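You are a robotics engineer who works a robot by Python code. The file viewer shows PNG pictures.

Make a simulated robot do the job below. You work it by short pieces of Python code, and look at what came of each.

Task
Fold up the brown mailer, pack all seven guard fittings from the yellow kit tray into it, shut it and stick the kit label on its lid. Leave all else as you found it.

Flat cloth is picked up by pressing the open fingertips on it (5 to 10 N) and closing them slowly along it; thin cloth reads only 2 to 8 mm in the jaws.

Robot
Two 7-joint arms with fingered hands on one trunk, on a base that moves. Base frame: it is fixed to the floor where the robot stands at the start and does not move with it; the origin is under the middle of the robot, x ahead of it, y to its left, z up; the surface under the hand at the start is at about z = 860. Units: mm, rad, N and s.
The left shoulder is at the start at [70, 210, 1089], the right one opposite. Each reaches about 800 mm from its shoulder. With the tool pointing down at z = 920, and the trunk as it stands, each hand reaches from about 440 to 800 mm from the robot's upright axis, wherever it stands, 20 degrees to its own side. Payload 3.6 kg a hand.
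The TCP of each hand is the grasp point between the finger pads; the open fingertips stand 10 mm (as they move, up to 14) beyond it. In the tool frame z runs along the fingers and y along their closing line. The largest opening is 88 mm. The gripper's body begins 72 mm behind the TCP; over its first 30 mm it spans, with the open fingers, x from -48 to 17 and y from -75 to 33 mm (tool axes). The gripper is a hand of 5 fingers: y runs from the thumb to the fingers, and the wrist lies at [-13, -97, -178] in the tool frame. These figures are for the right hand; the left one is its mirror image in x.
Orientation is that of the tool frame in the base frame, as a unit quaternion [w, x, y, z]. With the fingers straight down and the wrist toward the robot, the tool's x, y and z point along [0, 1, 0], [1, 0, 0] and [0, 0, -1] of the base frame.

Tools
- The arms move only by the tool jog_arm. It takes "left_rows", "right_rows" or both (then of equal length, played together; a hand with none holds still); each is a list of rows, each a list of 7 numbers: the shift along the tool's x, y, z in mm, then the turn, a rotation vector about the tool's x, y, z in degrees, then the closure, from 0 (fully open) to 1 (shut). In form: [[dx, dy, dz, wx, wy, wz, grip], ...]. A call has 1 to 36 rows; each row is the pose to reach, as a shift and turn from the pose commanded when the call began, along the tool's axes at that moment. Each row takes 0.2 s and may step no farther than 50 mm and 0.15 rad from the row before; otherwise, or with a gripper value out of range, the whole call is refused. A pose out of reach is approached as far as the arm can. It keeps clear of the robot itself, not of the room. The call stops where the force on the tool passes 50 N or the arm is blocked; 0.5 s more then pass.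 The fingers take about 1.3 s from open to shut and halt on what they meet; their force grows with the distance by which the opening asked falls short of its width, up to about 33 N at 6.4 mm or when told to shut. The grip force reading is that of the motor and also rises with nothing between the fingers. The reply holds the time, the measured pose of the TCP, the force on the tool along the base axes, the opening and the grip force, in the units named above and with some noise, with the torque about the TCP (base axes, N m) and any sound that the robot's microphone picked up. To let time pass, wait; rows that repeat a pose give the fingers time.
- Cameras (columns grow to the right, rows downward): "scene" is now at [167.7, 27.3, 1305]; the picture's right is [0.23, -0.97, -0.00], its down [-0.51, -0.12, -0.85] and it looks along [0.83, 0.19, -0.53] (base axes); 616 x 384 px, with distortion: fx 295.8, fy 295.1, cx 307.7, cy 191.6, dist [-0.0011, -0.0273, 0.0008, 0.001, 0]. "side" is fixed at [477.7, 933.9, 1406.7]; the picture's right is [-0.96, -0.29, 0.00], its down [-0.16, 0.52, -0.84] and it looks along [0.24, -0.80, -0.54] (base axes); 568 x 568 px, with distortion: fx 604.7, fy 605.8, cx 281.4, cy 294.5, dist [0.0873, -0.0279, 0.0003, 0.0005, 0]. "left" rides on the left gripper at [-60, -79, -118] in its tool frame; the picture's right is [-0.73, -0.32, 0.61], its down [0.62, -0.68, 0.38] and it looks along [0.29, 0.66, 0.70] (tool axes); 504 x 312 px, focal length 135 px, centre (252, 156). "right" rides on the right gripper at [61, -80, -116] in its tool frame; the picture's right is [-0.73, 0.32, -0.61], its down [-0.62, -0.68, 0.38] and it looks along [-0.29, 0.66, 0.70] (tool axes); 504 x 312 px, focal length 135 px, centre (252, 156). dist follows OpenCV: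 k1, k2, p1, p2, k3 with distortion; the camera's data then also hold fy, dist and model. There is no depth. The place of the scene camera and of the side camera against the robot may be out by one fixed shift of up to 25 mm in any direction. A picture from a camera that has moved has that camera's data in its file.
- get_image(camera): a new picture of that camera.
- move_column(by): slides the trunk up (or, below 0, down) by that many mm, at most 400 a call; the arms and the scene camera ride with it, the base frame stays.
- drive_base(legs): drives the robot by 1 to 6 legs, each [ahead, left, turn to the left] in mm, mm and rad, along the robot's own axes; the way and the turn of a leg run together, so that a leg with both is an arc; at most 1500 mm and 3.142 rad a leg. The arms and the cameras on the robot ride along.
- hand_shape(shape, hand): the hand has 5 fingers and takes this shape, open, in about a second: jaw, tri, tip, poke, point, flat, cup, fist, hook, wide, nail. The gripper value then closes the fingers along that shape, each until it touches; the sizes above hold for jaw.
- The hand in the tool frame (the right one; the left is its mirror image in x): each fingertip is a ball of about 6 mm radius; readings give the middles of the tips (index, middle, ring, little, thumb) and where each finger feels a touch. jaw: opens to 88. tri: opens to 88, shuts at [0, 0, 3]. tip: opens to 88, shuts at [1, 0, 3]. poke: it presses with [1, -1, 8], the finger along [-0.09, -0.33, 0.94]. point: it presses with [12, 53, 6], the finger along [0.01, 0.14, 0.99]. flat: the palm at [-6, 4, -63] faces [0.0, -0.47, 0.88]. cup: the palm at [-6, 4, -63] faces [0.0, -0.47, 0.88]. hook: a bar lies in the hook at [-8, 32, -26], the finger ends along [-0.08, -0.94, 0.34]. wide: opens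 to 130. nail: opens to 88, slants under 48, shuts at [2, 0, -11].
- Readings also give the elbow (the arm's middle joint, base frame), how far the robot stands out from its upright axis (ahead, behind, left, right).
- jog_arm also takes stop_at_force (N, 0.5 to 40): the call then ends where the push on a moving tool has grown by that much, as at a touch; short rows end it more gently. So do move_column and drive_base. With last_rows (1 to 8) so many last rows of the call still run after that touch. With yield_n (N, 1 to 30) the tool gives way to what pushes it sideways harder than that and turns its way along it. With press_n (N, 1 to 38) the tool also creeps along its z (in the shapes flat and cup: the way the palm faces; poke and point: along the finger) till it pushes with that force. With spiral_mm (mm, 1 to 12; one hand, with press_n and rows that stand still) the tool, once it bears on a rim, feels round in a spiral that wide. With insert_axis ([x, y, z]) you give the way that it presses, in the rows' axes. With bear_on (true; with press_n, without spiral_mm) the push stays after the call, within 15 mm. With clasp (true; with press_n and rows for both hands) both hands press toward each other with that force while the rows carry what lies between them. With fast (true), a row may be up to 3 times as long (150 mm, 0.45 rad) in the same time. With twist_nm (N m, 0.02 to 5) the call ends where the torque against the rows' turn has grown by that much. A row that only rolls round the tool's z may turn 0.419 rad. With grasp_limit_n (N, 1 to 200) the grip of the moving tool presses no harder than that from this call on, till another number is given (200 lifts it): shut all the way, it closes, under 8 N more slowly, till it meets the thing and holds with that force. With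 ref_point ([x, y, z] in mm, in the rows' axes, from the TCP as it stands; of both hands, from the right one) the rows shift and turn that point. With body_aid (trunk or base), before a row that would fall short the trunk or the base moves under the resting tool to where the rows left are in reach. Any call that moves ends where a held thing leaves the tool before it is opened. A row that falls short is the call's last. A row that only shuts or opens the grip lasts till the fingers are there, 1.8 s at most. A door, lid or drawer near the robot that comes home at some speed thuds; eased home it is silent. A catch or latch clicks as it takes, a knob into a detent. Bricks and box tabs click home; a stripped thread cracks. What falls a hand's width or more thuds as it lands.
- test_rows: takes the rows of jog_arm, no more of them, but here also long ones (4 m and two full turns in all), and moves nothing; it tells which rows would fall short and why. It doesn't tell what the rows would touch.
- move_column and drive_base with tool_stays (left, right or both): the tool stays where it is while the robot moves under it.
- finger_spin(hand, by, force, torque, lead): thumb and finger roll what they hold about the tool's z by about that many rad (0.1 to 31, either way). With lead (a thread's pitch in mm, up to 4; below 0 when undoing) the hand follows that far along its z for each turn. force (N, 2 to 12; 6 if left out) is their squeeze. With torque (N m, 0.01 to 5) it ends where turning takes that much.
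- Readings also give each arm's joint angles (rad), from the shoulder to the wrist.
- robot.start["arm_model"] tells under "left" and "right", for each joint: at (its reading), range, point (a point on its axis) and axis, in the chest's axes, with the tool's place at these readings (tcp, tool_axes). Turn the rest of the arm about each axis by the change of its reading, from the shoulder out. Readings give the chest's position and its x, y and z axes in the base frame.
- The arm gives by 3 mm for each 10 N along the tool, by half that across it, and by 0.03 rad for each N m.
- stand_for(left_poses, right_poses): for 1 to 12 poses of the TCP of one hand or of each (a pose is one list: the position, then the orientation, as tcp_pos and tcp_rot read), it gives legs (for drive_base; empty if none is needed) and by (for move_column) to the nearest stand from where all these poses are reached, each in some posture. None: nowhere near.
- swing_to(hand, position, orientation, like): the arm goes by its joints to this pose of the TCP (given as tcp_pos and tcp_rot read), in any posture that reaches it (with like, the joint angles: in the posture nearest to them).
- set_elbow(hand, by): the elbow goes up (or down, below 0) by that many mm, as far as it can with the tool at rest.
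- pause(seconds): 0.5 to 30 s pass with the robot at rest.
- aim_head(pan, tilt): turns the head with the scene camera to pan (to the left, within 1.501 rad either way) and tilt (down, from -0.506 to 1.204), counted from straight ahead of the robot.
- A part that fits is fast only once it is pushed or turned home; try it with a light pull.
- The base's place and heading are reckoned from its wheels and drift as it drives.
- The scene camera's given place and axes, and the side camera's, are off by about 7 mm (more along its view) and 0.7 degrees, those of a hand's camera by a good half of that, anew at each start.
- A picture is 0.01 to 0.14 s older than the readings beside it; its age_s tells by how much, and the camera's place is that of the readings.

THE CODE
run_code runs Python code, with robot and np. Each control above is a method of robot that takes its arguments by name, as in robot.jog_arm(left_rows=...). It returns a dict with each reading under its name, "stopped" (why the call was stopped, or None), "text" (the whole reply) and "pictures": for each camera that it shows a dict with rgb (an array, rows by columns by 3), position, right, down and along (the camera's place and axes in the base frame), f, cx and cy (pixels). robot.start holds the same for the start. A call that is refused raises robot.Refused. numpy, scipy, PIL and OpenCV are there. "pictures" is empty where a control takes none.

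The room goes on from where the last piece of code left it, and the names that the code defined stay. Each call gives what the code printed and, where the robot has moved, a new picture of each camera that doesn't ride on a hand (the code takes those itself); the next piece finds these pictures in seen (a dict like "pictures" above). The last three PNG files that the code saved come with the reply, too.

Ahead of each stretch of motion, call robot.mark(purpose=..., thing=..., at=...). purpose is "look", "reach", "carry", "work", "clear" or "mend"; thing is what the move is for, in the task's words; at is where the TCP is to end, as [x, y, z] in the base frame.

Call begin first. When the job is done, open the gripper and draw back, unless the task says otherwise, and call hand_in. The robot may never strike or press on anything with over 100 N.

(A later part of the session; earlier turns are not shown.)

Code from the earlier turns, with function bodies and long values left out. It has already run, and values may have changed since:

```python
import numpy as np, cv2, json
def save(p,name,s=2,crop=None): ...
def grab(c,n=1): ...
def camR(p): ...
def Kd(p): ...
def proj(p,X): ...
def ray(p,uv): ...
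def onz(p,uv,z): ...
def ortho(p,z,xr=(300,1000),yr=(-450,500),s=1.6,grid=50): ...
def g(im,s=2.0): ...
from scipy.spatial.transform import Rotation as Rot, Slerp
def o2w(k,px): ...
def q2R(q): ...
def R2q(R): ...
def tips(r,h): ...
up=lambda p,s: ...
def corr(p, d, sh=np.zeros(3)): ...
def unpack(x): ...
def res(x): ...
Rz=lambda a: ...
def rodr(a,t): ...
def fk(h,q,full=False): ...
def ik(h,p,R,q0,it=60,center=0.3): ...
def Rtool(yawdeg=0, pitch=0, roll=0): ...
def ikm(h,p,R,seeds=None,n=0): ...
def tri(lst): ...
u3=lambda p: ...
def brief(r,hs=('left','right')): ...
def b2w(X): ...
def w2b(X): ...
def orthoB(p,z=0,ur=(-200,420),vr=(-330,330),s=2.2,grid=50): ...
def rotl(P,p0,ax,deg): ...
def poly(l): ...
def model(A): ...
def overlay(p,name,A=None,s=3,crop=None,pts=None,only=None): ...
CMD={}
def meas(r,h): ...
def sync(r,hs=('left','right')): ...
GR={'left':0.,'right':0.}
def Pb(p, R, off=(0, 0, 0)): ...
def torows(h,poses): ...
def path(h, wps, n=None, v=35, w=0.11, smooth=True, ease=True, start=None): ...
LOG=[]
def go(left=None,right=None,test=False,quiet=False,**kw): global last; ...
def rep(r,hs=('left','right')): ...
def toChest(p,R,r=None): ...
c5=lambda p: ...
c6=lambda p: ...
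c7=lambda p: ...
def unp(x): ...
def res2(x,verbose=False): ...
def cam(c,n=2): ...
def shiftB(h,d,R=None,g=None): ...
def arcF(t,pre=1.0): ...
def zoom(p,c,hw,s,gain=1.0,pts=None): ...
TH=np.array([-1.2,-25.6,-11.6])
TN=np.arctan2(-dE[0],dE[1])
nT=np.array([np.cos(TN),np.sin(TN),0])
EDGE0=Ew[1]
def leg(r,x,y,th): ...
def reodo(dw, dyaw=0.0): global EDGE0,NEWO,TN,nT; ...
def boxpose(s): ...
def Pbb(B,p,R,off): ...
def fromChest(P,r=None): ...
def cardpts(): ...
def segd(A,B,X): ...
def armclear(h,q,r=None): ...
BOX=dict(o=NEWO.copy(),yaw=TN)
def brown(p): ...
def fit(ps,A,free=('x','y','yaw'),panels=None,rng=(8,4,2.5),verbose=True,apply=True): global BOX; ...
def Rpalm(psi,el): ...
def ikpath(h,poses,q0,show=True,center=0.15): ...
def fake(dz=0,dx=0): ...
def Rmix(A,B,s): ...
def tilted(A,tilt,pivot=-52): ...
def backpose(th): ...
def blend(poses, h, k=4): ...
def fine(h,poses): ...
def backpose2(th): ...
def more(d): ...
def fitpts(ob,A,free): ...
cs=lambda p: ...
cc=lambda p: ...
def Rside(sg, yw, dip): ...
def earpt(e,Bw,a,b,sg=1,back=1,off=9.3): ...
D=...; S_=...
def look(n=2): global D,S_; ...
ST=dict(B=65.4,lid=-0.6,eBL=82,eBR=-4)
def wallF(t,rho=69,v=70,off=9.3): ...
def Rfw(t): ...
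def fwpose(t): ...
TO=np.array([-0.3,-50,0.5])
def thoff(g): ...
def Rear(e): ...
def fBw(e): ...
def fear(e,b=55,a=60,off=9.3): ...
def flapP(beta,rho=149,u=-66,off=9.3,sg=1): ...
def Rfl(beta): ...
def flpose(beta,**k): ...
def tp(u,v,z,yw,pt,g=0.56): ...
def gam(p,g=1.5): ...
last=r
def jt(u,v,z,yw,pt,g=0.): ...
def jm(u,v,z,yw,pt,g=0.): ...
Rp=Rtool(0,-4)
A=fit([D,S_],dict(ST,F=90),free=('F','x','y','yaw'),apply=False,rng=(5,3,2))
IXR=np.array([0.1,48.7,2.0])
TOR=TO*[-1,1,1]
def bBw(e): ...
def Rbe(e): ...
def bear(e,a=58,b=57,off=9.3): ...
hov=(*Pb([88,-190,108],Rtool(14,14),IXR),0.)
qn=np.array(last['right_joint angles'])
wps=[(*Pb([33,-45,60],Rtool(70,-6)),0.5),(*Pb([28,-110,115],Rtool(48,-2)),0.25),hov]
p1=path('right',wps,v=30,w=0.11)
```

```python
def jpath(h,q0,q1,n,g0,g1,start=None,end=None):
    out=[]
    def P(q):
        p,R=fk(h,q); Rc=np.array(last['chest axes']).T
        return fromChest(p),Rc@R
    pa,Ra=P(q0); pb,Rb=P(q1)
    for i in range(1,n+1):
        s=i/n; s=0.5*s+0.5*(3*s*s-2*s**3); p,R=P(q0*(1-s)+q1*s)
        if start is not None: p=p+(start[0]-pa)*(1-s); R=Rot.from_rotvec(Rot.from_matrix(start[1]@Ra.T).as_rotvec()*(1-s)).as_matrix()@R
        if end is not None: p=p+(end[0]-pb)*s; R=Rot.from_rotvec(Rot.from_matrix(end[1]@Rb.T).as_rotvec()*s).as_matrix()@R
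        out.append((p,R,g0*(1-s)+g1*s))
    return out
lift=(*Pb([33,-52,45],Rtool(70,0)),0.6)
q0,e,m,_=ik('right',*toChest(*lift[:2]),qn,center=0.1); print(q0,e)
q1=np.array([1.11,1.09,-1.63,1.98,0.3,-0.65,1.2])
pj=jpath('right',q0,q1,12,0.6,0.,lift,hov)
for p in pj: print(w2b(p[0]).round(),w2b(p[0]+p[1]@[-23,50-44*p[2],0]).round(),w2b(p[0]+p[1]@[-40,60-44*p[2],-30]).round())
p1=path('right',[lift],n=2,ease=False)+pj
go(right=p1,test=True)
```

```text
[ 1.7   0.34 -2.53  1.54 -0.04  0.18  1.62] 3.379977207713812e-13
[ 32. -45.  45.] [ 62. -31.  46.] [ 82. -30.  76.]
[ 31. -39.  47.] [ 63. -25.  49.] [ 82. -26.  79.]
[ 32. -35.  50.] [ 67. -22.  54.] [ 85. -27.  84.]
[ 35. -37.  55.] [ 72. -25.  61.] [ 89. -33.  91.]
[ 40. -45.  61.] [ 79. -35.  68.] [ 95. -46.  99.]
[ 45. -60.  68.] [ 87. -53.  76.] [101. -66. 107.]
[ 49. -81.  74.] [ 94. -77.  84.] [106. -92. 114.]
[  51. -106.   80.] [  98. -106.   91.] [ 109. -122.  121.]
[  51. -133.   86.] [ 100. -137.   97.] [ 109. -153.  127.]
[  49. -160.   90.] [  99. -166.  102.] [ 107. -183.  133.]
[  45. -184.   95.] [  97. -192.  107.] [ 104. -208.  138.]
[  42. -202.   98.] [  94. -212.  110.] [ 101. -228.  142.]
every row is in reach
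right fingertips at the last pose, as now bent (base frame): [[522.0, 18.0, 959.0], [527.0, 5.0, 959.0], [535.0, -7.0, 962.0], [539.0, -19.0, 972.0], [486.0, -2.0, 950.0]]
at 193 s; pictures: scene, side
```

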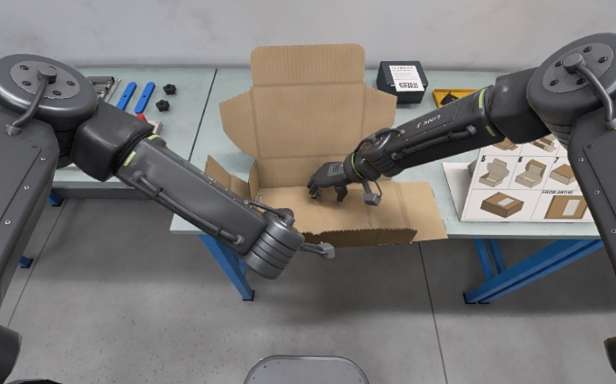

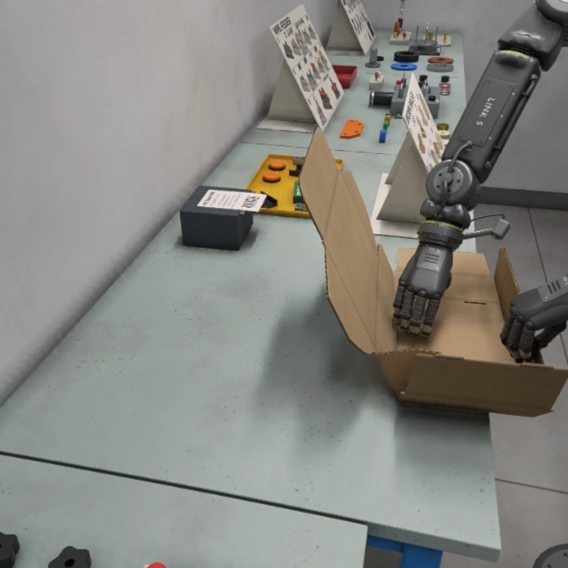

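```python
robot.mark(purpose="reach",thing="mailer back-right ear",at=[float(x) for x in p1[-1][0]])
r=go(right=p1)
r=robot.hand_shape(shape='nail',hand='right'); last=r; sync(r,['right']); GR['right']=0.; rep(r)
look()
A=fit([D,S_],dict(ST),free=('B','x','y','yaw'),apply=True,rng=(5,3,2))
print(BOX,EDGE0,TN,nT)
yw=TN-np.radians(11); Pw=b2w([-82,60,0])
ty=np.array([-np.sin(TN),np.cos(TN),0]); E=EDGE0+ty*((330-EDGE0[1])/ty[1]); Pn=E+nT*18
x0,y0,t0=r['robot x, y, heading']; dyaw=yw-BOX['yaw']
rn=Pn[:2]+Rz(dyaw)[:2,:2]@(np.array([x0,y0])-Pw[:2]); print(Pw,Pn,rn,t0+dyaw)
lg=leg(r,rn[0],rn[1],t0+dyaw); print(lg)
overlay(gam(D),'o2.png',A,4,(300,120,568,440))
```

```text
t=197.8 stopped=None
 left_touch: [[-5.1, 2.5, 1.6], [7.2, 2.8, 1.7], [22.6, 1.9, 0.9], [34.9, 1.2, -9.7], [-1.5, 0.3, -0.8]]
 right joints allow a turn about the tool's z of: [1.92, -5.585]
 right: tcpB=[  42.56 -203.07   93.1 ] cmdB=[  41.7  -201.65   98.16] F_B=[0.28 0.56 0.1 ] w=80.8 g=0.0
   idx=[  88.1  -186.38  103.06] mid=[  92.35 -199.85  102.26] thumb=[  -4.21 -215.3    79.53] q=[1.398, 1.059, -2.004, 1.988, 0.152, -0.607, 1.475] elb=[242.9, -271.1, 1251.3]
t=198.7 stopped=None
 left_touch: [[-4.1, 3.7, 2.6], [8.2, 2.5, 2.6], [22.8, 1.8, 1.4], [34.9, 1.1, -10.0], [-1.1, -0.1, -0.7]]
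 left: tcpB=[-80.45  58.72  47.4 ] cmdB=[-82.5  60.   46. ] F_B=[-0.56  1.7   2.2 ] w=5.8 g=33.1
   idx=[-74.11  54.11  44.96] mid=[-74.53  66.32  45.95] thumb=[-83.42  57.73  49.32] q=[1.489, 0.328, -2.241, 2.155, 0.56, -1.386, 2.253] elb=[319.1, 487.6, 1251.0]
 right: tcpB=[  42.47 -203.05   93.1 ] cmdB=[  42.47 -203.05   93.1 ] F_B=[-0.55 -0.32  0.1 ] w=83.0 g=0.0
   idx=[  89.89 -191.36  104.32] mid=[  32.83 -213.93  126.01] thumb=[  -4.31 -215.28   79.53] q=[1.398, 1.059, -2.004, 1.988, 0.15, -0.607, 1.475] elb=[242.9, -271.1, 1251.3]
fit {'B': 64.1, 'x': 2.7, 'y': 1.9, 'yaw': 2.1} n [135, 135] mad 0.37
{'o': array([435.64, 202.54, 863.  ]), 'yaw': np.float64(0.18144477305633716)} [385.42 277.41 860.  ] 0.06712276435368084 [1.   0.07 0.  ]
[344.16 246.76 863.  ] [399.85 331.21 860.  ] [ 28.3  377.01] -0.2433082264220326
[34.24325441310327, 203.29902203488757, -0.3063082264220326]
at 199 s; pictures: scene, side, o2.png
```

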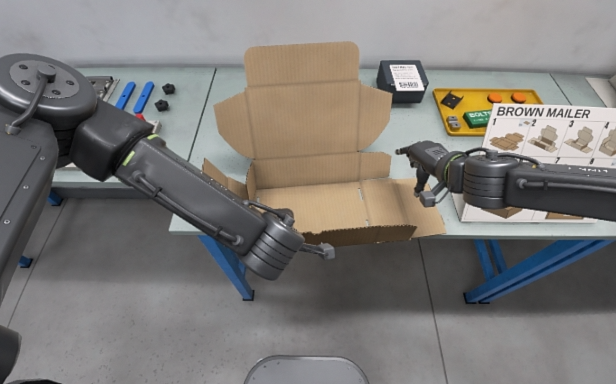

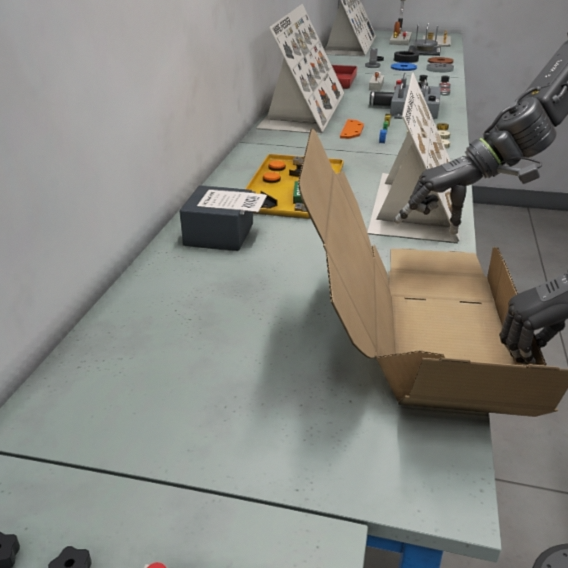

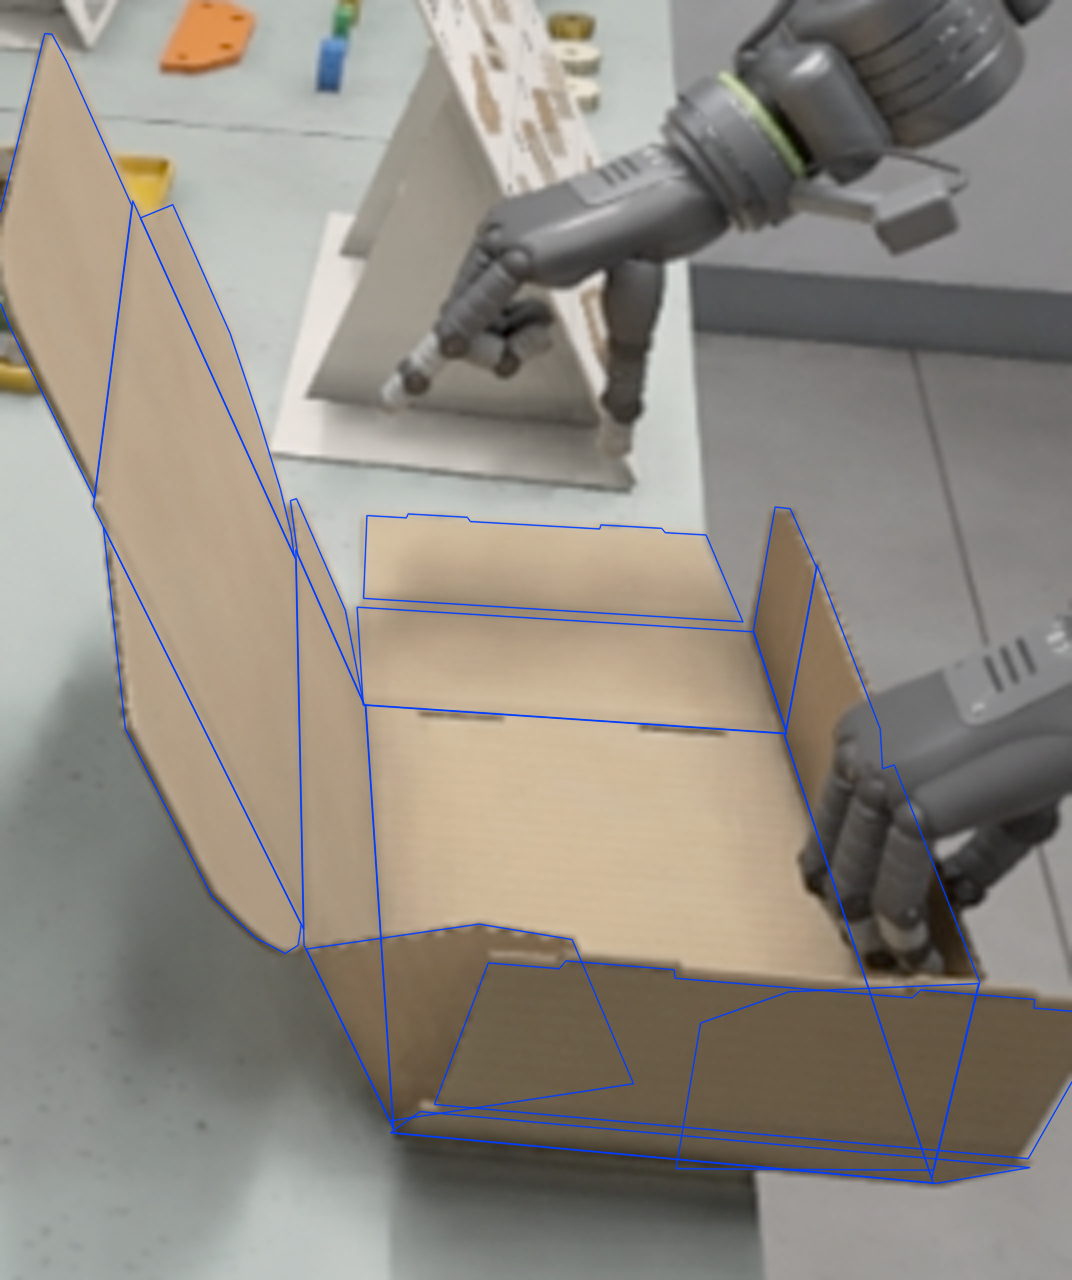

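```python
def ride(r0,r1):
    # the box rides with the robot
    global BOX
    a0=r0['robot x, y, heading']; a1=r1['robot x, y, heading']; d=a1[2]-a0[2]
    o=np.r_[np.array(a1[:2])+Rz(d)[:2,:2]@(BOX['o'][:2]-a0[:2]),BOX['o'][2]]; BOX=dict(o=o,yaw=BOX['yaw']+d)
robot.mark(purpose="carry",thing="mailer blank",at=[float(Pn[0]),float(Pn[1]),910.])
r0=last
r=robot.drive_base(legs=[lg]); last=r; sync(r); ride(r0,r); rep(r); print(r['robot x, y, heading'],r['chest position'])
look()
A=fit([S_],dict(ST),free=('B','x','y','yaw'),apply=True,rng=(10,5,3,2))
print(BOX)
A=fit([D],dict(A),free=('x','y','yaw'),apply=False,rng=(12,6,3,2))
overlay(gam(D),'o2.png',A,3,(260,100,568,520));overlay(S_,'o3.png',A,3,(150,30,480,290))
```

```text
t=201.0 stopped=None
 left_touch: [[-4.9, 3.5, 1.6], [7.5, 2.2, 0.8], [22.6, 1.2, 0.7], -, [-0.7, 0.0, -1.1]]
 left: tcpB=[-77.43  58.87  47.  ] cmdB=[-77.48  58.89  46.01] F_B=[ 0.11 -0.09  3.3 ] w=6.3 g=32.9
   idx=[-71.24  54.07  44.55] mid=[-70.84  65.76  46.07] thumb=[-80.44  57.97  48.91] q=[1.489, 0.328, -2.241, 2.155, 0.56, -1.388, 2.253] elb=[445.6, 573.0, 1249.5]
 right: tcpB=[  35.14 -206.58   93.4 ] cmdB=[  35.14 -206.58   93.4 ] F_B=[-0.   -0.81 -0.2 ] w=83.0 g=0.2
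   idx=[  82.97 -196.62  104.56] mid=[  24.52 -217.53  130.38] thumb=[ -12.06 -217.11   79.89] q=[1.4, 1.059, -2.005, 1.988, 0.152, -0.607, 1.475] elb=[143.0, -131.5, 1251.4]
[23.8, 378.7, -0.242] [26.1, 376.6, 1291.8]
fit {'B': 63.8, 'x': 3.2, 'y': 3.0, 'yaw': 2.2} n [129] mad 0.36
{'o': array([472.96, 266.29, 863.  ]), 'yaw': np.float64(-0.08455667490688952)}
fit {'x': 1.5, 'y': 2.1, 'yaw': 0.4} n [135] mad 0.36
at 201 s; pictures: scene, side, o2.png, o3.png
```

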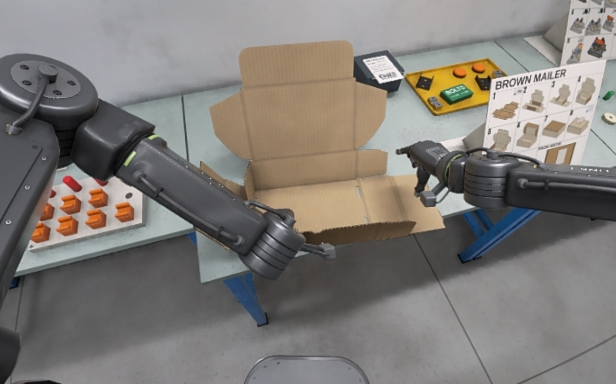

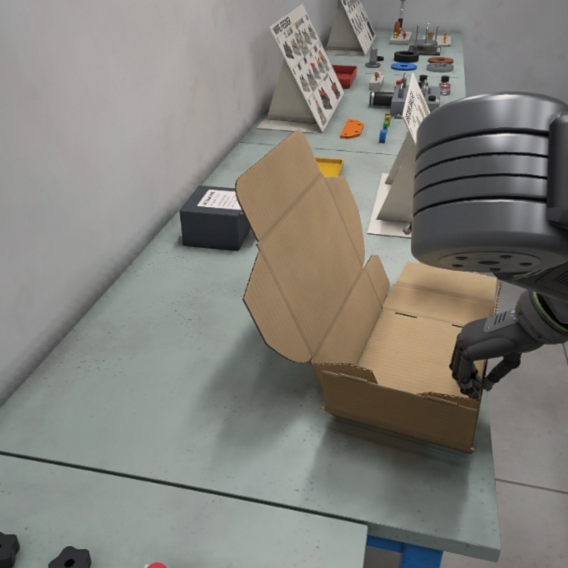

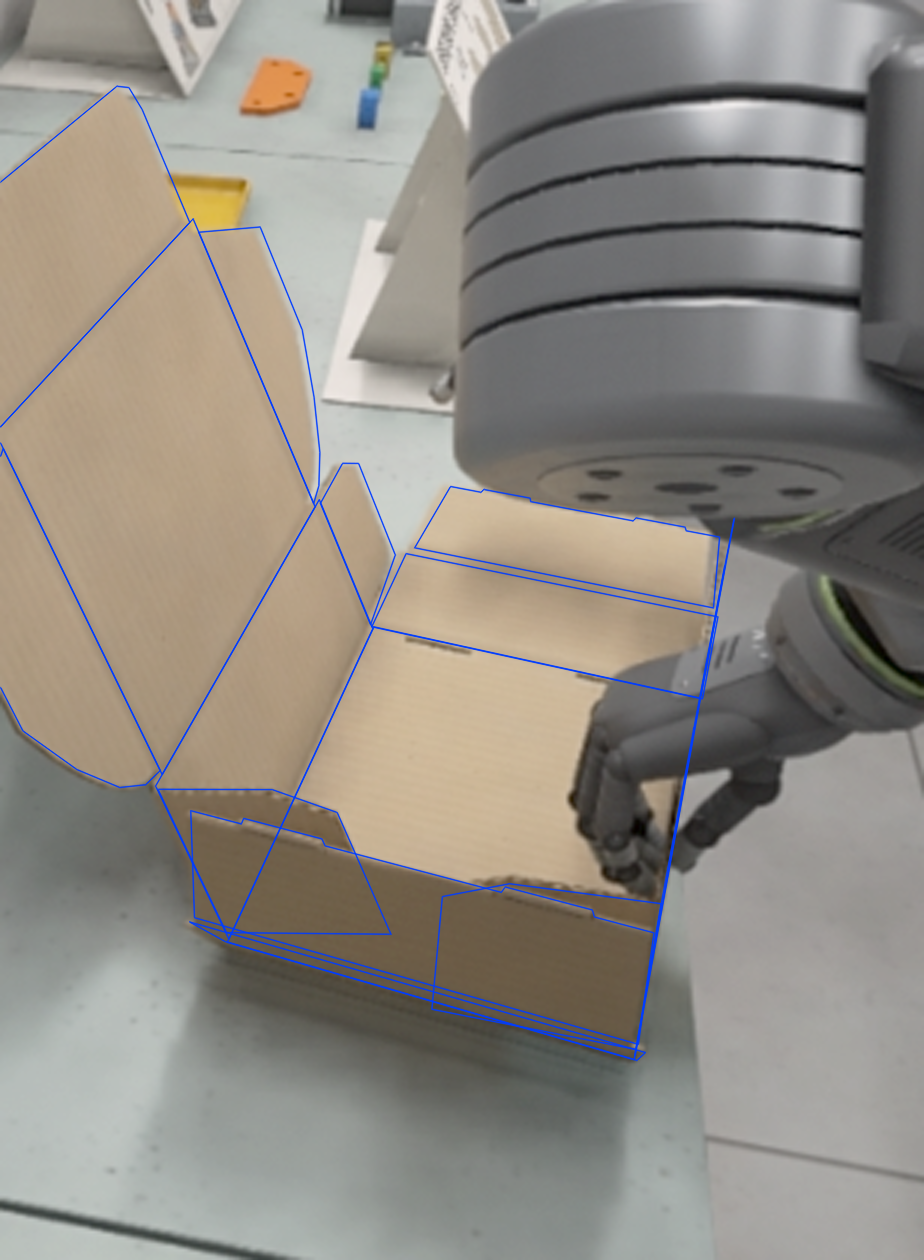

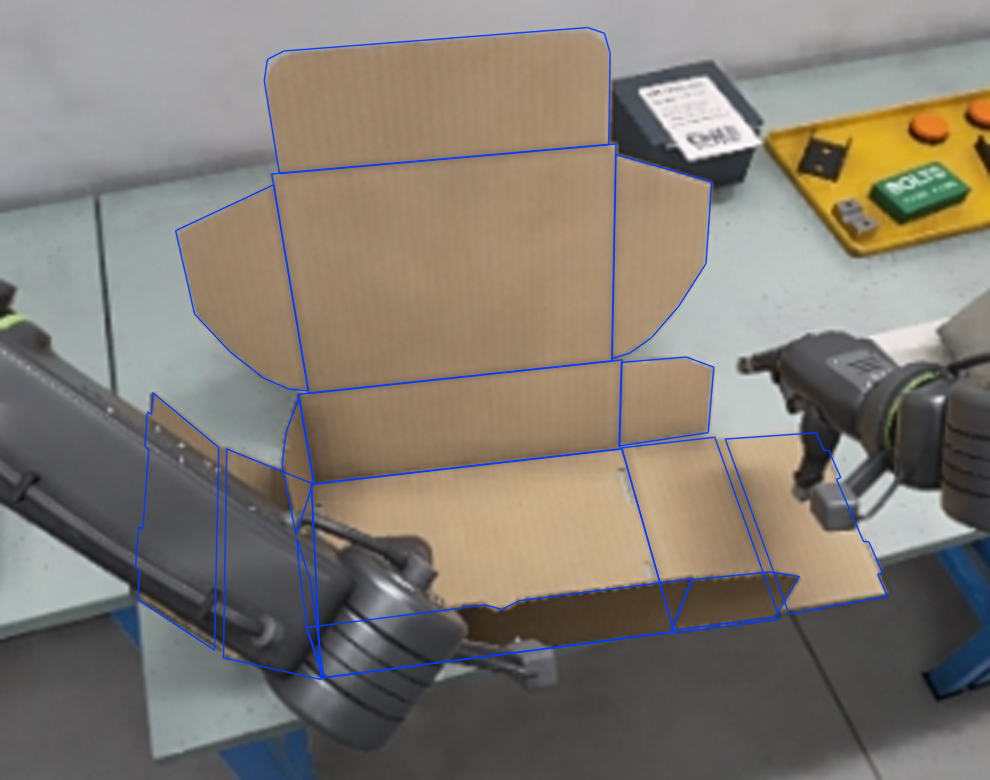

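```python
def fresh():
    global last
    r=robot.get_image(camera='scene'); return r
rr=fresh(); print([k for k in rr.keys()])
if 'left_tcp_pos' in rr:
    print(rr['chest position'],rr['left_tcp_pos'],last['left_tcp_pos'])
def align(A):
    # bring the side camera's frame onto the scene camera's estimate of the box
    global BOX
    B1=dict(BOX); fit([D],dict(A),free=('x','y','yaw'),apply=True,rng=(10,5,3,2))
    reodo(B1['o']-BOX['o'],B1['yaw']-BOX['yaw']); print(BOX)
align(A)
def inside(Pb_): return float((b2w(Pb_)-EDGE0)@nT)
print('pinch',inside([-82,60,0]),'flap corner',inside([-77,-276,0]),inside([-65,-276,0]))
print(S_['position'],S_['raw'].get('age_s'))
```

```text
['stopped', 'text', 'taken', 'pictures']
fit {'x': 1.5, 'y': 2.1, 'yaw': 0.4} n [135] mad 0.36
{'o': array([472.96, 266.29, 863.  ]), 'yaw': np.float64(-0.08455667490688952)}
pinch 15.904625414689635 flap corner -27.71461971543384 -15.84063898327615
[ 158.06  346.31 1456.99] 0.039
at 201 s; pictures: none, as the robot has not moved
```

```python
robot.mark(purpose="work",thing="mailer (hold it down by the front wall)",at=[float(x) for x in CMD['left'][0]])
r=robot.jog_arm(left_rows=[[0,0,0,0,0,0,1.]]*3,press_n=25,bear_on=True); last=r; LOG.append(r); sync(r); rep(r)
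look()
A=fit([D,S_],dict(ST,B=63.8),free=('F','B','x','y','yaw'),apply=True,rng=(5,3,2))
print(w2b(tips(r,'left')))
overlay(S_,'o3.png',A,3,(150,30,480,290))
```

```text
t=202.0 stopped=None
 left_mean force: [0.74, 0.03, 15.16]
 left_still pressing with: 25
 left_touch: [[-5.6, 2.9, 1.7], [10.3, 2.0, 1.0], [23.6, 0.9, 0.6], [35.3, -1.1, -10.8], [-1.0, 0.0, -0.7]]
 right_mean force: [0.11, 0.22, 0.2]
 left joints allow a turn about the tool's z of: [6.283, -0.873]
 left: tcpB=[-78.54  60.39  45.6 ] cmdB=[-78.83  60.43  39.1 ] F_B=[ 0.52 -0.26 21.7 ] w=6.1 g=33.1
   idx=[-72.55  55.31  43.21] mid=[-73.35  69.32  43.98] thumb=[-81.59  59.62  47.5 ] q=[1.48, 0.328, -2.241, 2.147, 0.55, -1.384, 2.251] elb=[441.7, 569.7, 1248.6]
 right: tcpB=[  22.98 -210.3    92.8 ] cmdB=[  22.98 -210.3    92.8 ] F_B=[-0.68 -0.26 -0.5 ] w=83.0 g=0.0
   idx=[  71.13 -202.22  104.1 ] mid=[  11.84 -220.85  129.74] thumb=[ -24.56 -218.98   79.15] q=[1.398, 1.056, -2.004, 1.983, 0.152, -0.606, 1.475] elb=[144.8, -129.3, 1248.0]
fit {'F': 91.2, 'B': 64.0, 'x': 0.6, 'y': 0.2, 'yaw': -0.1} n [131, 134] mad 0.29
[[-73.21  55.03  43.21]
 [-74.03  69.03  43.98]
 [-72.9   82.19  44.72]
 [-71.85  95.59  56.49]
 [-82.26  59.33  47.5 ]]
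at 202 s; pictures: scene, side, o3.png
```

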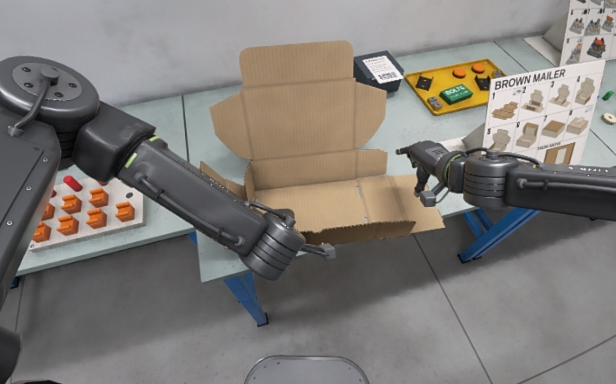

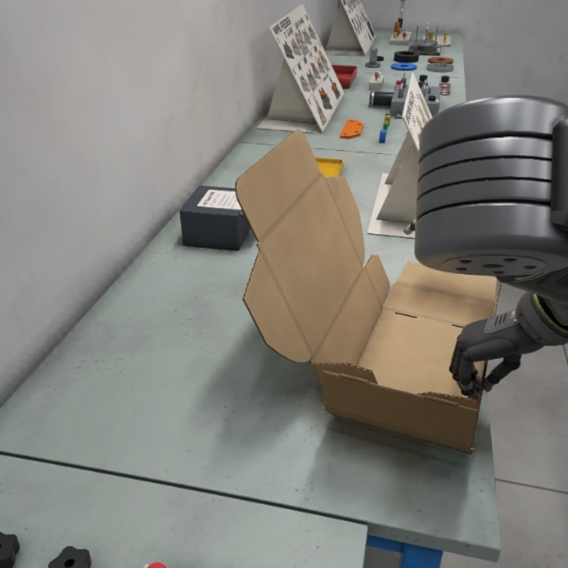

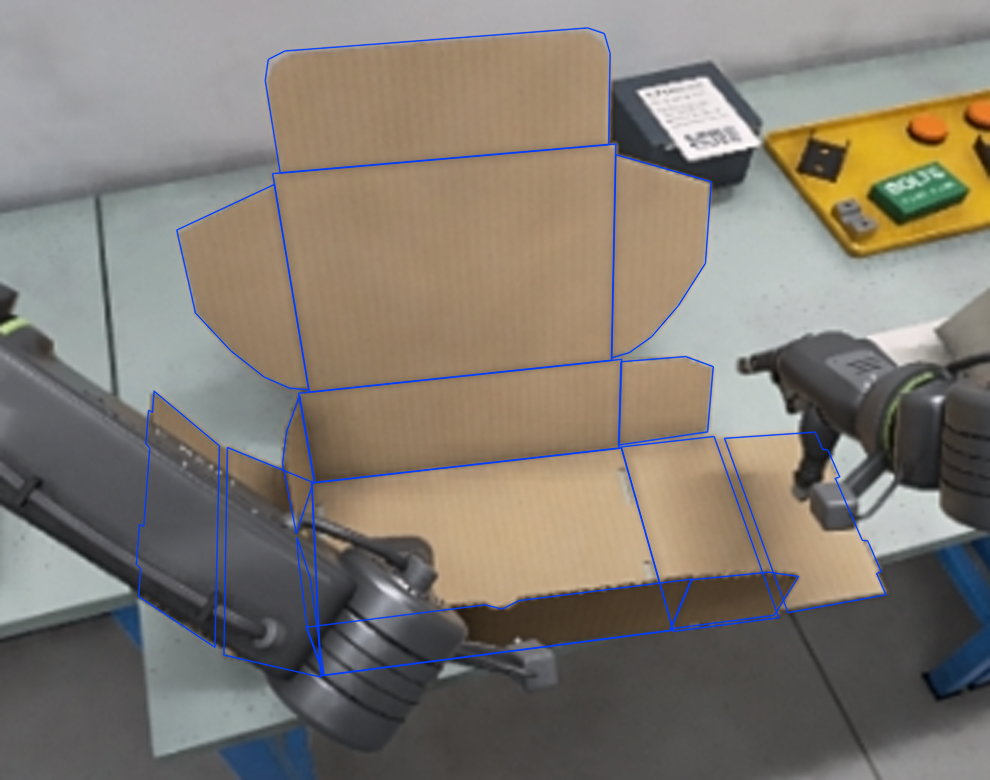

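```python
ST.update(F=91.2,B=64.0)
print('roll +12, -z axis:',-Rtool(0,0,12)[:,2])
IX4=np.array([0.3,32.4,3.5])
def Rbe(e): return Rtool(np.interp(e,[0,90,160],[14,18,18]),np.interp(e,[0,90,160],[8,6,2]),np.interp(e,[0,40,100],[RS*12,RS*10,0]))
RS=1 if (-Rtool(0,0,12)[:,2])[1]<0 else -1
def bear(e,a=54,b=60,off=9.3):
    ex=15*np.cos(np.radians(bBw(e)))*max(0,np.cos(np.radians(e)))
    return (*Pb(earpt(e,bBw(e),a,b,-1,1,off+ex),Rbe(e),IX4),0.4)
wps=[(*Pb([122,-196,96],Rbe(0),IX4),0.36),(*Pb([133,-190,72],Rbe(0),IX4),0.4),(*Pb([130,-187,48],Rbe(0),IX4),0.4)]
p1=path('right',wps,v=22)
p2=[bear(e) for e in(-2,5,12,20,34,50,66,82,98,114,130,144,154,160)]
for p in p1+p2: print(w2b(p[0]+p[1]@IX4).round(),w2b(p[0]+p[1]@(IX4*[1,-1,1])).round(),w2b(p[0]+p[1]@[8,33,-65]).round())
go(right=fine('right',p1+p2),test=True)
qs=ikpath('right',(p1+p2)[::4],last['right_joint angles']); print([armclear('right',q)[0] for q in qs[:2]])
```

```text
roll +12, -z axis: [-0.   -0.21  0.98]
[  64. -204.   98.] [   2. -215.   82.] [  47. -200.  165.]
[  82. -202.   98.] [  19. -213.   84.] [  67. -201.  165.]
[ 102. -199.   97.] [  39. -212.   86.] [  90. -203.  165.]
[ 117. -197.   96.] [  54. -210.   87.] [ 109. -204.  164.]
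[ 128. -194.   90.] [  65. -208.   81.] [ 121. -203.  158.]
[ 133. -190.   69.] [  70. -203.   60.] [ 126. -198.  137.]
[ 132. -188.   55.] [  69. -201.   46.] [ 125. -196.  123.]
[ 130. -187.   48.] [  67. -201.   39.] [ 123. -196.  116.]
[ 119. -184.   42.] [  56. -198.   33.] [ 112. -192.  110.]
[ 104. -185.   49.] [  41. -199.   40.] [  97. -194.  117.]
[  91. -186.   52.] [  28. -200.   43.] [  84. -194.  120.]
[  76. -184.   53.] [  14. -199.   45.] [  69. -192.  121.]
[  63. -180.   55.] [   1. -196.   47.] [  57. -187.  123.]
[  51. -171.   57.] [ -11. -188.   50.] [  44. -176.  126.]
[  44. -159.   62.] [ -18. -177.   54.] [  37. -160.  130.]
[  41. -143.   66.] [ -20. -162.   59.] [  33. -141.  135.]
[  43. -125.   70.] [ -18. -145.   64.] [  35. -120.  138.]
[  50. -109.   72.] [ -11. -129.   66.] [  43. -103.  140.]
[ 61. -93.  71.] [  -0. -113.   66.] [ 55. -87. 139.]
[ 73. -81.  67.] [  12. -101.   64.] [ 68. -75. 135.]
[ 83. -75.  63.] [ 21. -95.  60.] [ 79. -68. 131.]
[ 89. -71.  60.] [ 27. -91.  57.] [ 85. -65. 128.]
every row is in reach
right fingertips at the last pose, as now bent (base frame): [[573.0, 192.0, 925.0], [522.0, 172.0, 964.0], [522.0, 158.0, 971.0], [523.0, 149.0, 977.0], [476.0, 169.0, 922.0]]
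[ 1.33  1.04 -1.9   1.93  0.26 -0.57  1.37] 0.0 0.59 elb [-295. -422.  378.] wr [ -99. -251.  243.]
[ 1.59  0.77 -2.23  1.53  1.03 -0.16  0.97] 0.0 0.34 elb [-223. -379.  417.] wr [  -9. -276.  245.]
[ 1.33  0.79 -1.98  1.47  0.89 -0.22  0.93] 0.0 0.59 elb [-233. -379.  361.] wr [ -19. -266.  197.]
[ 1.19  0.97 -1.78  1.74  0.73 -0.39  0.92] 0.0 0.77 elb [-283. -409.  351.] wr [ -71. -261.  214.]
[ 1.11  0.9  -1.64  1.94  0.5  -0.76  1.  ] 0.0 0.57 elb [-271. -395.  331.] wr [ -91. -184.  238.]
[ 1.14  0.67 -1.62  1.75  0.61 -0.84  0.95] 0.0 0.57 elb [-220. -349.  319.] wr [ -43. -129.  239.]
[{'up': np.float64(386.3871444749509), 'fore': np.float64(196.06253187098366), 'hand': np.float64(134.93661001035068), 'cam': np.float64(252.7013942365781)}, {'up': np.float64(341.6954030703992), 'fore': np.float64(116.80752515931698), 'hand': np.float64(106.4414612892628), 'cam': np.float64(202.86429734733963)}]
at 202 s; pictures: scene, side
```

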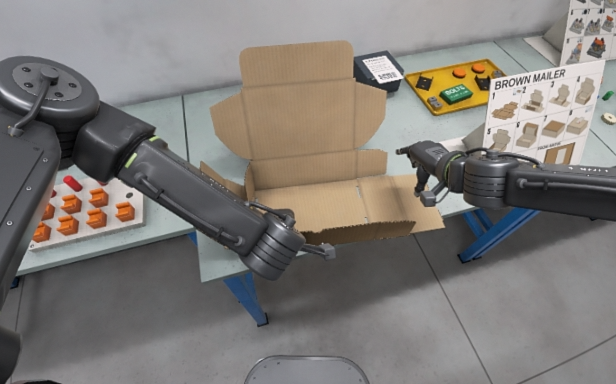

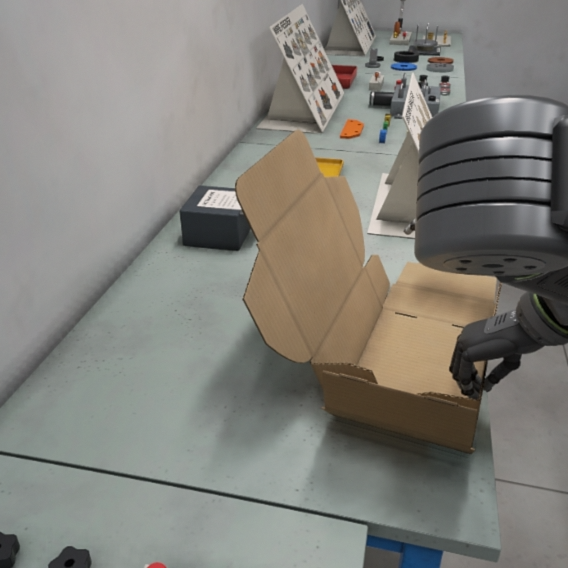

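```python
robot.mark(purpose="reach",thing="mailer back-right ear",at=[float(x) for x in p1[-1][0]])
r=go(right=fine('right',p1))
look(); overlay(S_,'o2.png',A,4,(280,90,500,260))
if not r['stopped'] and np.linalg.norm(r['right_contact_force'])<4:
    robot.mark(purpose="work",thing="mailer back-right ear",at=[float(x) for x in p2[-1][0]])
    r=go(right=fine('right',p2))
    look()
    A=fit([D,S_],dict(ST,B=56,eBR=155),free=('B','x','y','yaw'),panels=('lid','tuck','dL','dR','oR','iR','F','eFR'),apply=True,rng=(12,6,3,2))
    overlay(S_,'o3.png',A,3,(150,30,480,290)); overlay(gam(D),'o.png',A,4,(260,160,500,460))
```

```text
t=204.6 stopped=None
 left_still pressing with: 25
 left_touch: [[-5.7, 3.6, 2.0], [7.5, 2.1, 1.4], [23.4, 0.9, 0.0], -, [-1.9, -0.6, -0.6]]
 right joints allow a turn about the tool's z of: [2.443, -1.396]
 right: tcpB=[  97.44 -194.51   47.3 ] cmdB=[  98.41 -194.95   46.92] F_B=[0.17 0.32 0.5 ] w=51.7 g=0.0
   idx=[ 128.07 -190.37   59.25] mid=[  92.66 -210.81   84.19] thumb=[  65.27 -203.72   51.24] q=[1.48, 0.724, -2.199, 1.449, 0.716, -0.129, 1.248] elb=[231.5, -81.7, 1255.9]
t=207.9 stopped=None
 left_still pressing with: 25
 left_touch: [[-5.2, 3.5, 2.4], [8.1, 2.0, 0.7], [22.8, 1.4, 0.0], -, [-1.1, -0.3, -1.6]]
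 right_touch: [[1.1, 39.9, -6.9], -, -, -, -]
 right joints allow a turn about the tool's z of: [2.269, -0.524]
 right: tcpB=[ 58.07 -80.96  62.8 ] cmdB=[ 58.19 -81.63  61.88] F_B=[ 0.46 -0.66  0.2 ] w=51.2 g=0.2
   idx=[ 88.66 -71.31  72.03] mid=[ 55.53 -88.8  102.56] thumb=[ 26.83 -91.3   70.05] q=[1.422, 0.59, -2.012, 1.73, 0.595, -0.693, 1.25] elb=[259.3, -50.9, 1241.7]
fit {'B': 57.2, 'x': 0.0, 'y': -0.0, 'yaw': 0.1} n [90, 94] mad 0.33
at 208 s; pictures: scene, side, o2.png, o3.png, o.png
```

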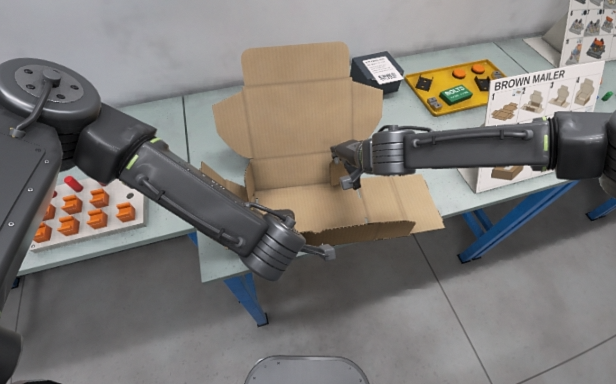

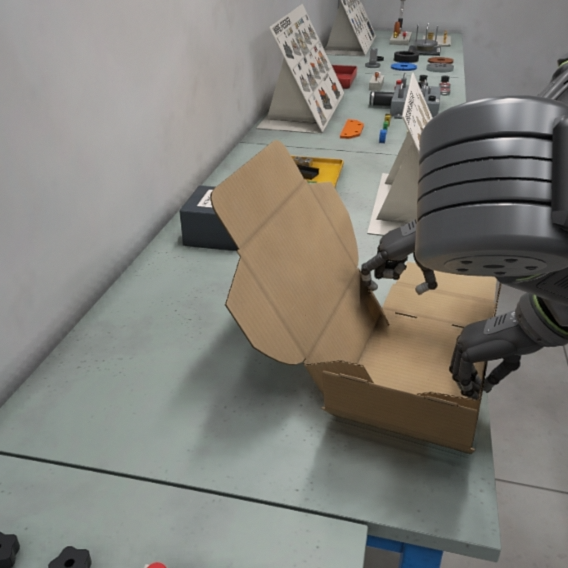

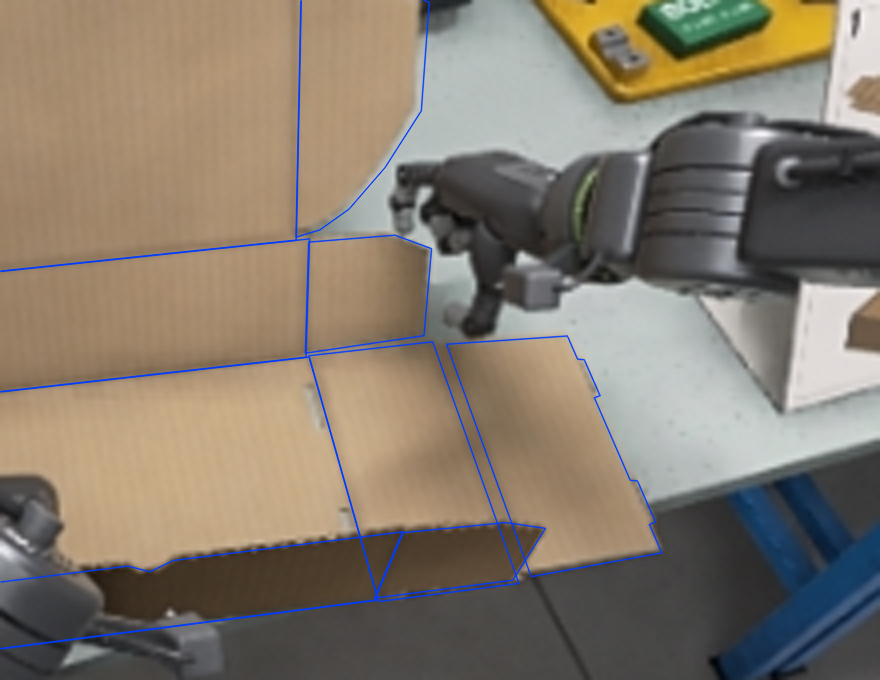

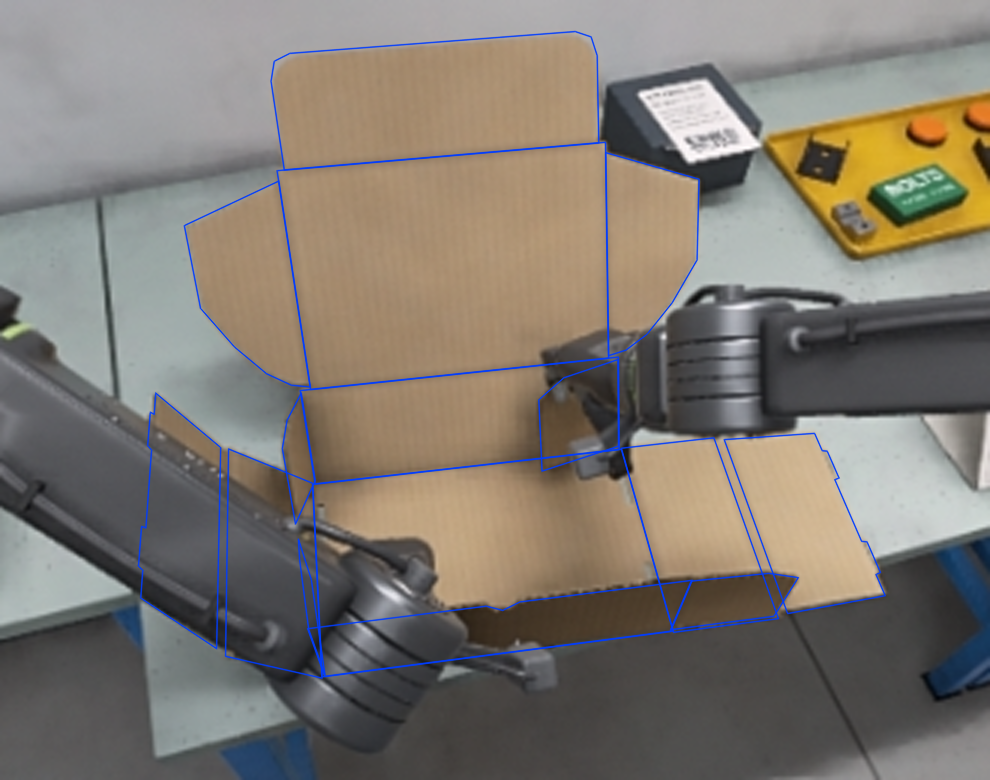

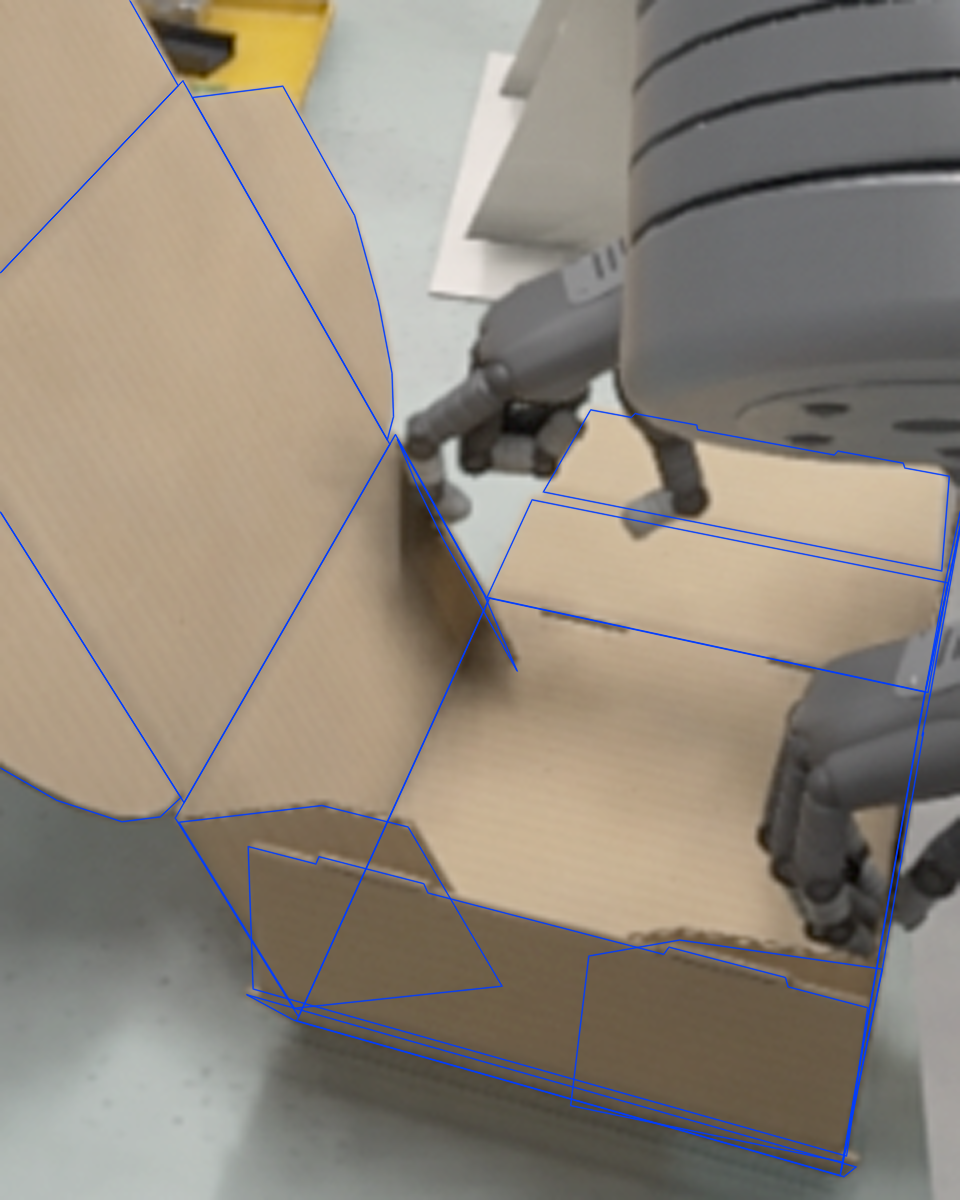

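```python
ST.update(B=57.2,eBR=82)
def rt(u,v,z,yw,pt,g=0.): return (*Pb([u,v,z],Rtool(yw,pt),thoff(g)*[-1,1,1]),g)
def Rfe(e): return Rtool(np.interp(e,[0,90,170],[44,46,45]),np.interp(e,[0,90,170],[20,20,17]))
def frear(e,a=57,b=55,off=9.3): return (*Pb(earpt(e,91.2,a,b,-1,-1,off),Rfe(e),TOR),0.)
wps=[bear(130),bear(98),rt(-35,-186,72,24,12,0.22),rt(-84,-223,64,36,18),rt(-104,-208,59,42,20),rt(-100,-182,57,44,20)]
p1=path('right',wps,v=28)
p2=[frear(e) for e in(2,14,28,44,60,76,92,108,124,140,154,163,168)]
for p in p1+p2:
    t=thoff(p[2]); print(w2b(p[0]+p[1]@t).round(),w2b(p[0]+p[1]@(t*[1,-1,1])).round(),w2b(p[0]+p[1]@[61,-80,-116]).round(),round(p[2],2))
print('left cam',w2b(CMD['left'][0]+CMD['left'][1]@[-60,-79,-118]))
go(right=fine('right',p1+p2),test=True)
qs=ikpath('right',(p1+p2)[::4],last['right_joint angles'])
```

```text
[ 20. -97.  72.] [ 82. -77.  75.] [-49. -54. 178.] 0.4
[   5. -108.   77.] [ 67. -88.  81.] [-65. -66. 182.] 0.4
[ -10. -128.   77.] [  52. -108.   82.] [-82. -86. 181.] 0.4
[ -21. -151.   75.] [  42. -130.   82.] [ -95. -111.  178.] 0.38
[ -30. -178.   73.] [  40. -150.   87.] [-110. -145.  175.] 0.27
[ -44. -198.   71.] [  30. -160.   91.] [-128. -172.  172.] 0.17
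[ -66. -215.   68.] [  10. -167.   93.] [-153. -197.  169.] 0.07
[ -88. -223.   64.] [ -12. -166.   95.] [-176. -214.  165.] 0.0
[-104. -208.   59.] [ -34. -146.   93.] [-195. -208.  158.] 0.0
[-103. -192.   58.] [ -34. -127.   92.] [-194. -194.  157.] 0.0
[-100. -182.   57.] [ -32. -117.   91.] [-191. -186.  156.] 0.0
[ -88. -180.   56.] [ -20. -115.   90.] [-179. -183.  155.] 0.0
[ -76. -181.   55.] [  -9. -115.   90.] [-168. -184.  155.] 0.0
[ -63. -178.   55.] [   4. -112.   89.] [-154. -182.  154.] 0.0
[ -49. -171.   55.] [  18. -105.   89.] [-140. -176.  154.] 0.0
[ -37. -160.   55.] [ 29. -94.  89.] [-129. -166.  154.] 0.0
[ -29. -147.   54.] [ 36. -80.  89.] [-121. -153.  154.] 0.0
[ -25. -132.   54.] [ 40. -65.  88.] [-116. -139.  154.] 0.0
[ -25. -117.   54.] [ 41. -49.  87.] [-116. -122.  154.] 0.0
[ -30. -102.   54.] [ 37. -34.  87.] [-119. -106.  155.] 0.0
[-38. -89.  55.] [ 29. -21.  86.] [-127.  -92.  156.] 0.0
[-48. -80.  55.] [ 19. -12.  85.] [-136.  -82.  157.] 0.0
[-55. -75.  55.] [12. -7. 85.] [-143.  -77.  157.] 0.0
[-60. -73.  55.] [ 8. -5. 84.] [-148.  -74.  158.] 0.0
left cam [-155.06    6.22  162.1 ]
every row is in reach
right fingertips at the last pose, as now bent (base frame): [[466.0, 249.0, 951.0], [437.0, 215.0, 971.0], [443.0, 201.0, 977.0], [447.0, 192.0, 981.0], [418.0, 208.0, 933.0]]
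[ 1.35  0.64 -1.91  1.76  0.59 -0.73  1.17] 0.0 0.65 elb [-199. -345.  366.] wr [ -45. -130.  239.]
[ 1.24  1.   -1.85  1.96  0.37 -0.53  1.1 ] 0.0 0.56 elb [-288. -413.  363.] wr [-107. -224.  232.]
[ 1.13  1.26 -1.86  2.04  0.16 -0.06  0.94] 0.0 0.48 elb [-363. -441.  373.] wr [-173. -288.  211.]
[ 1.19  1.13 -1.9   1.97  0.21 -0.08  0.93] 0.0 0.54 elb [-325. -429.  365.] wr [-143. -263.  207.]
[ 1.26  0.94 -1.93  1.84  0.3  -0.09  0.94] 0.0 0.63 elb [-272. -404.  361.] wr [ -94. -231.  206.]
[ 1.17  0.83 -1.82  1.91  0.32 -0.3   0.9 ] 0.0 0.61 elb [-253. -383.  337.] wr [ -99. -169.  209.]
at 208 s; pictures: scene, side
```

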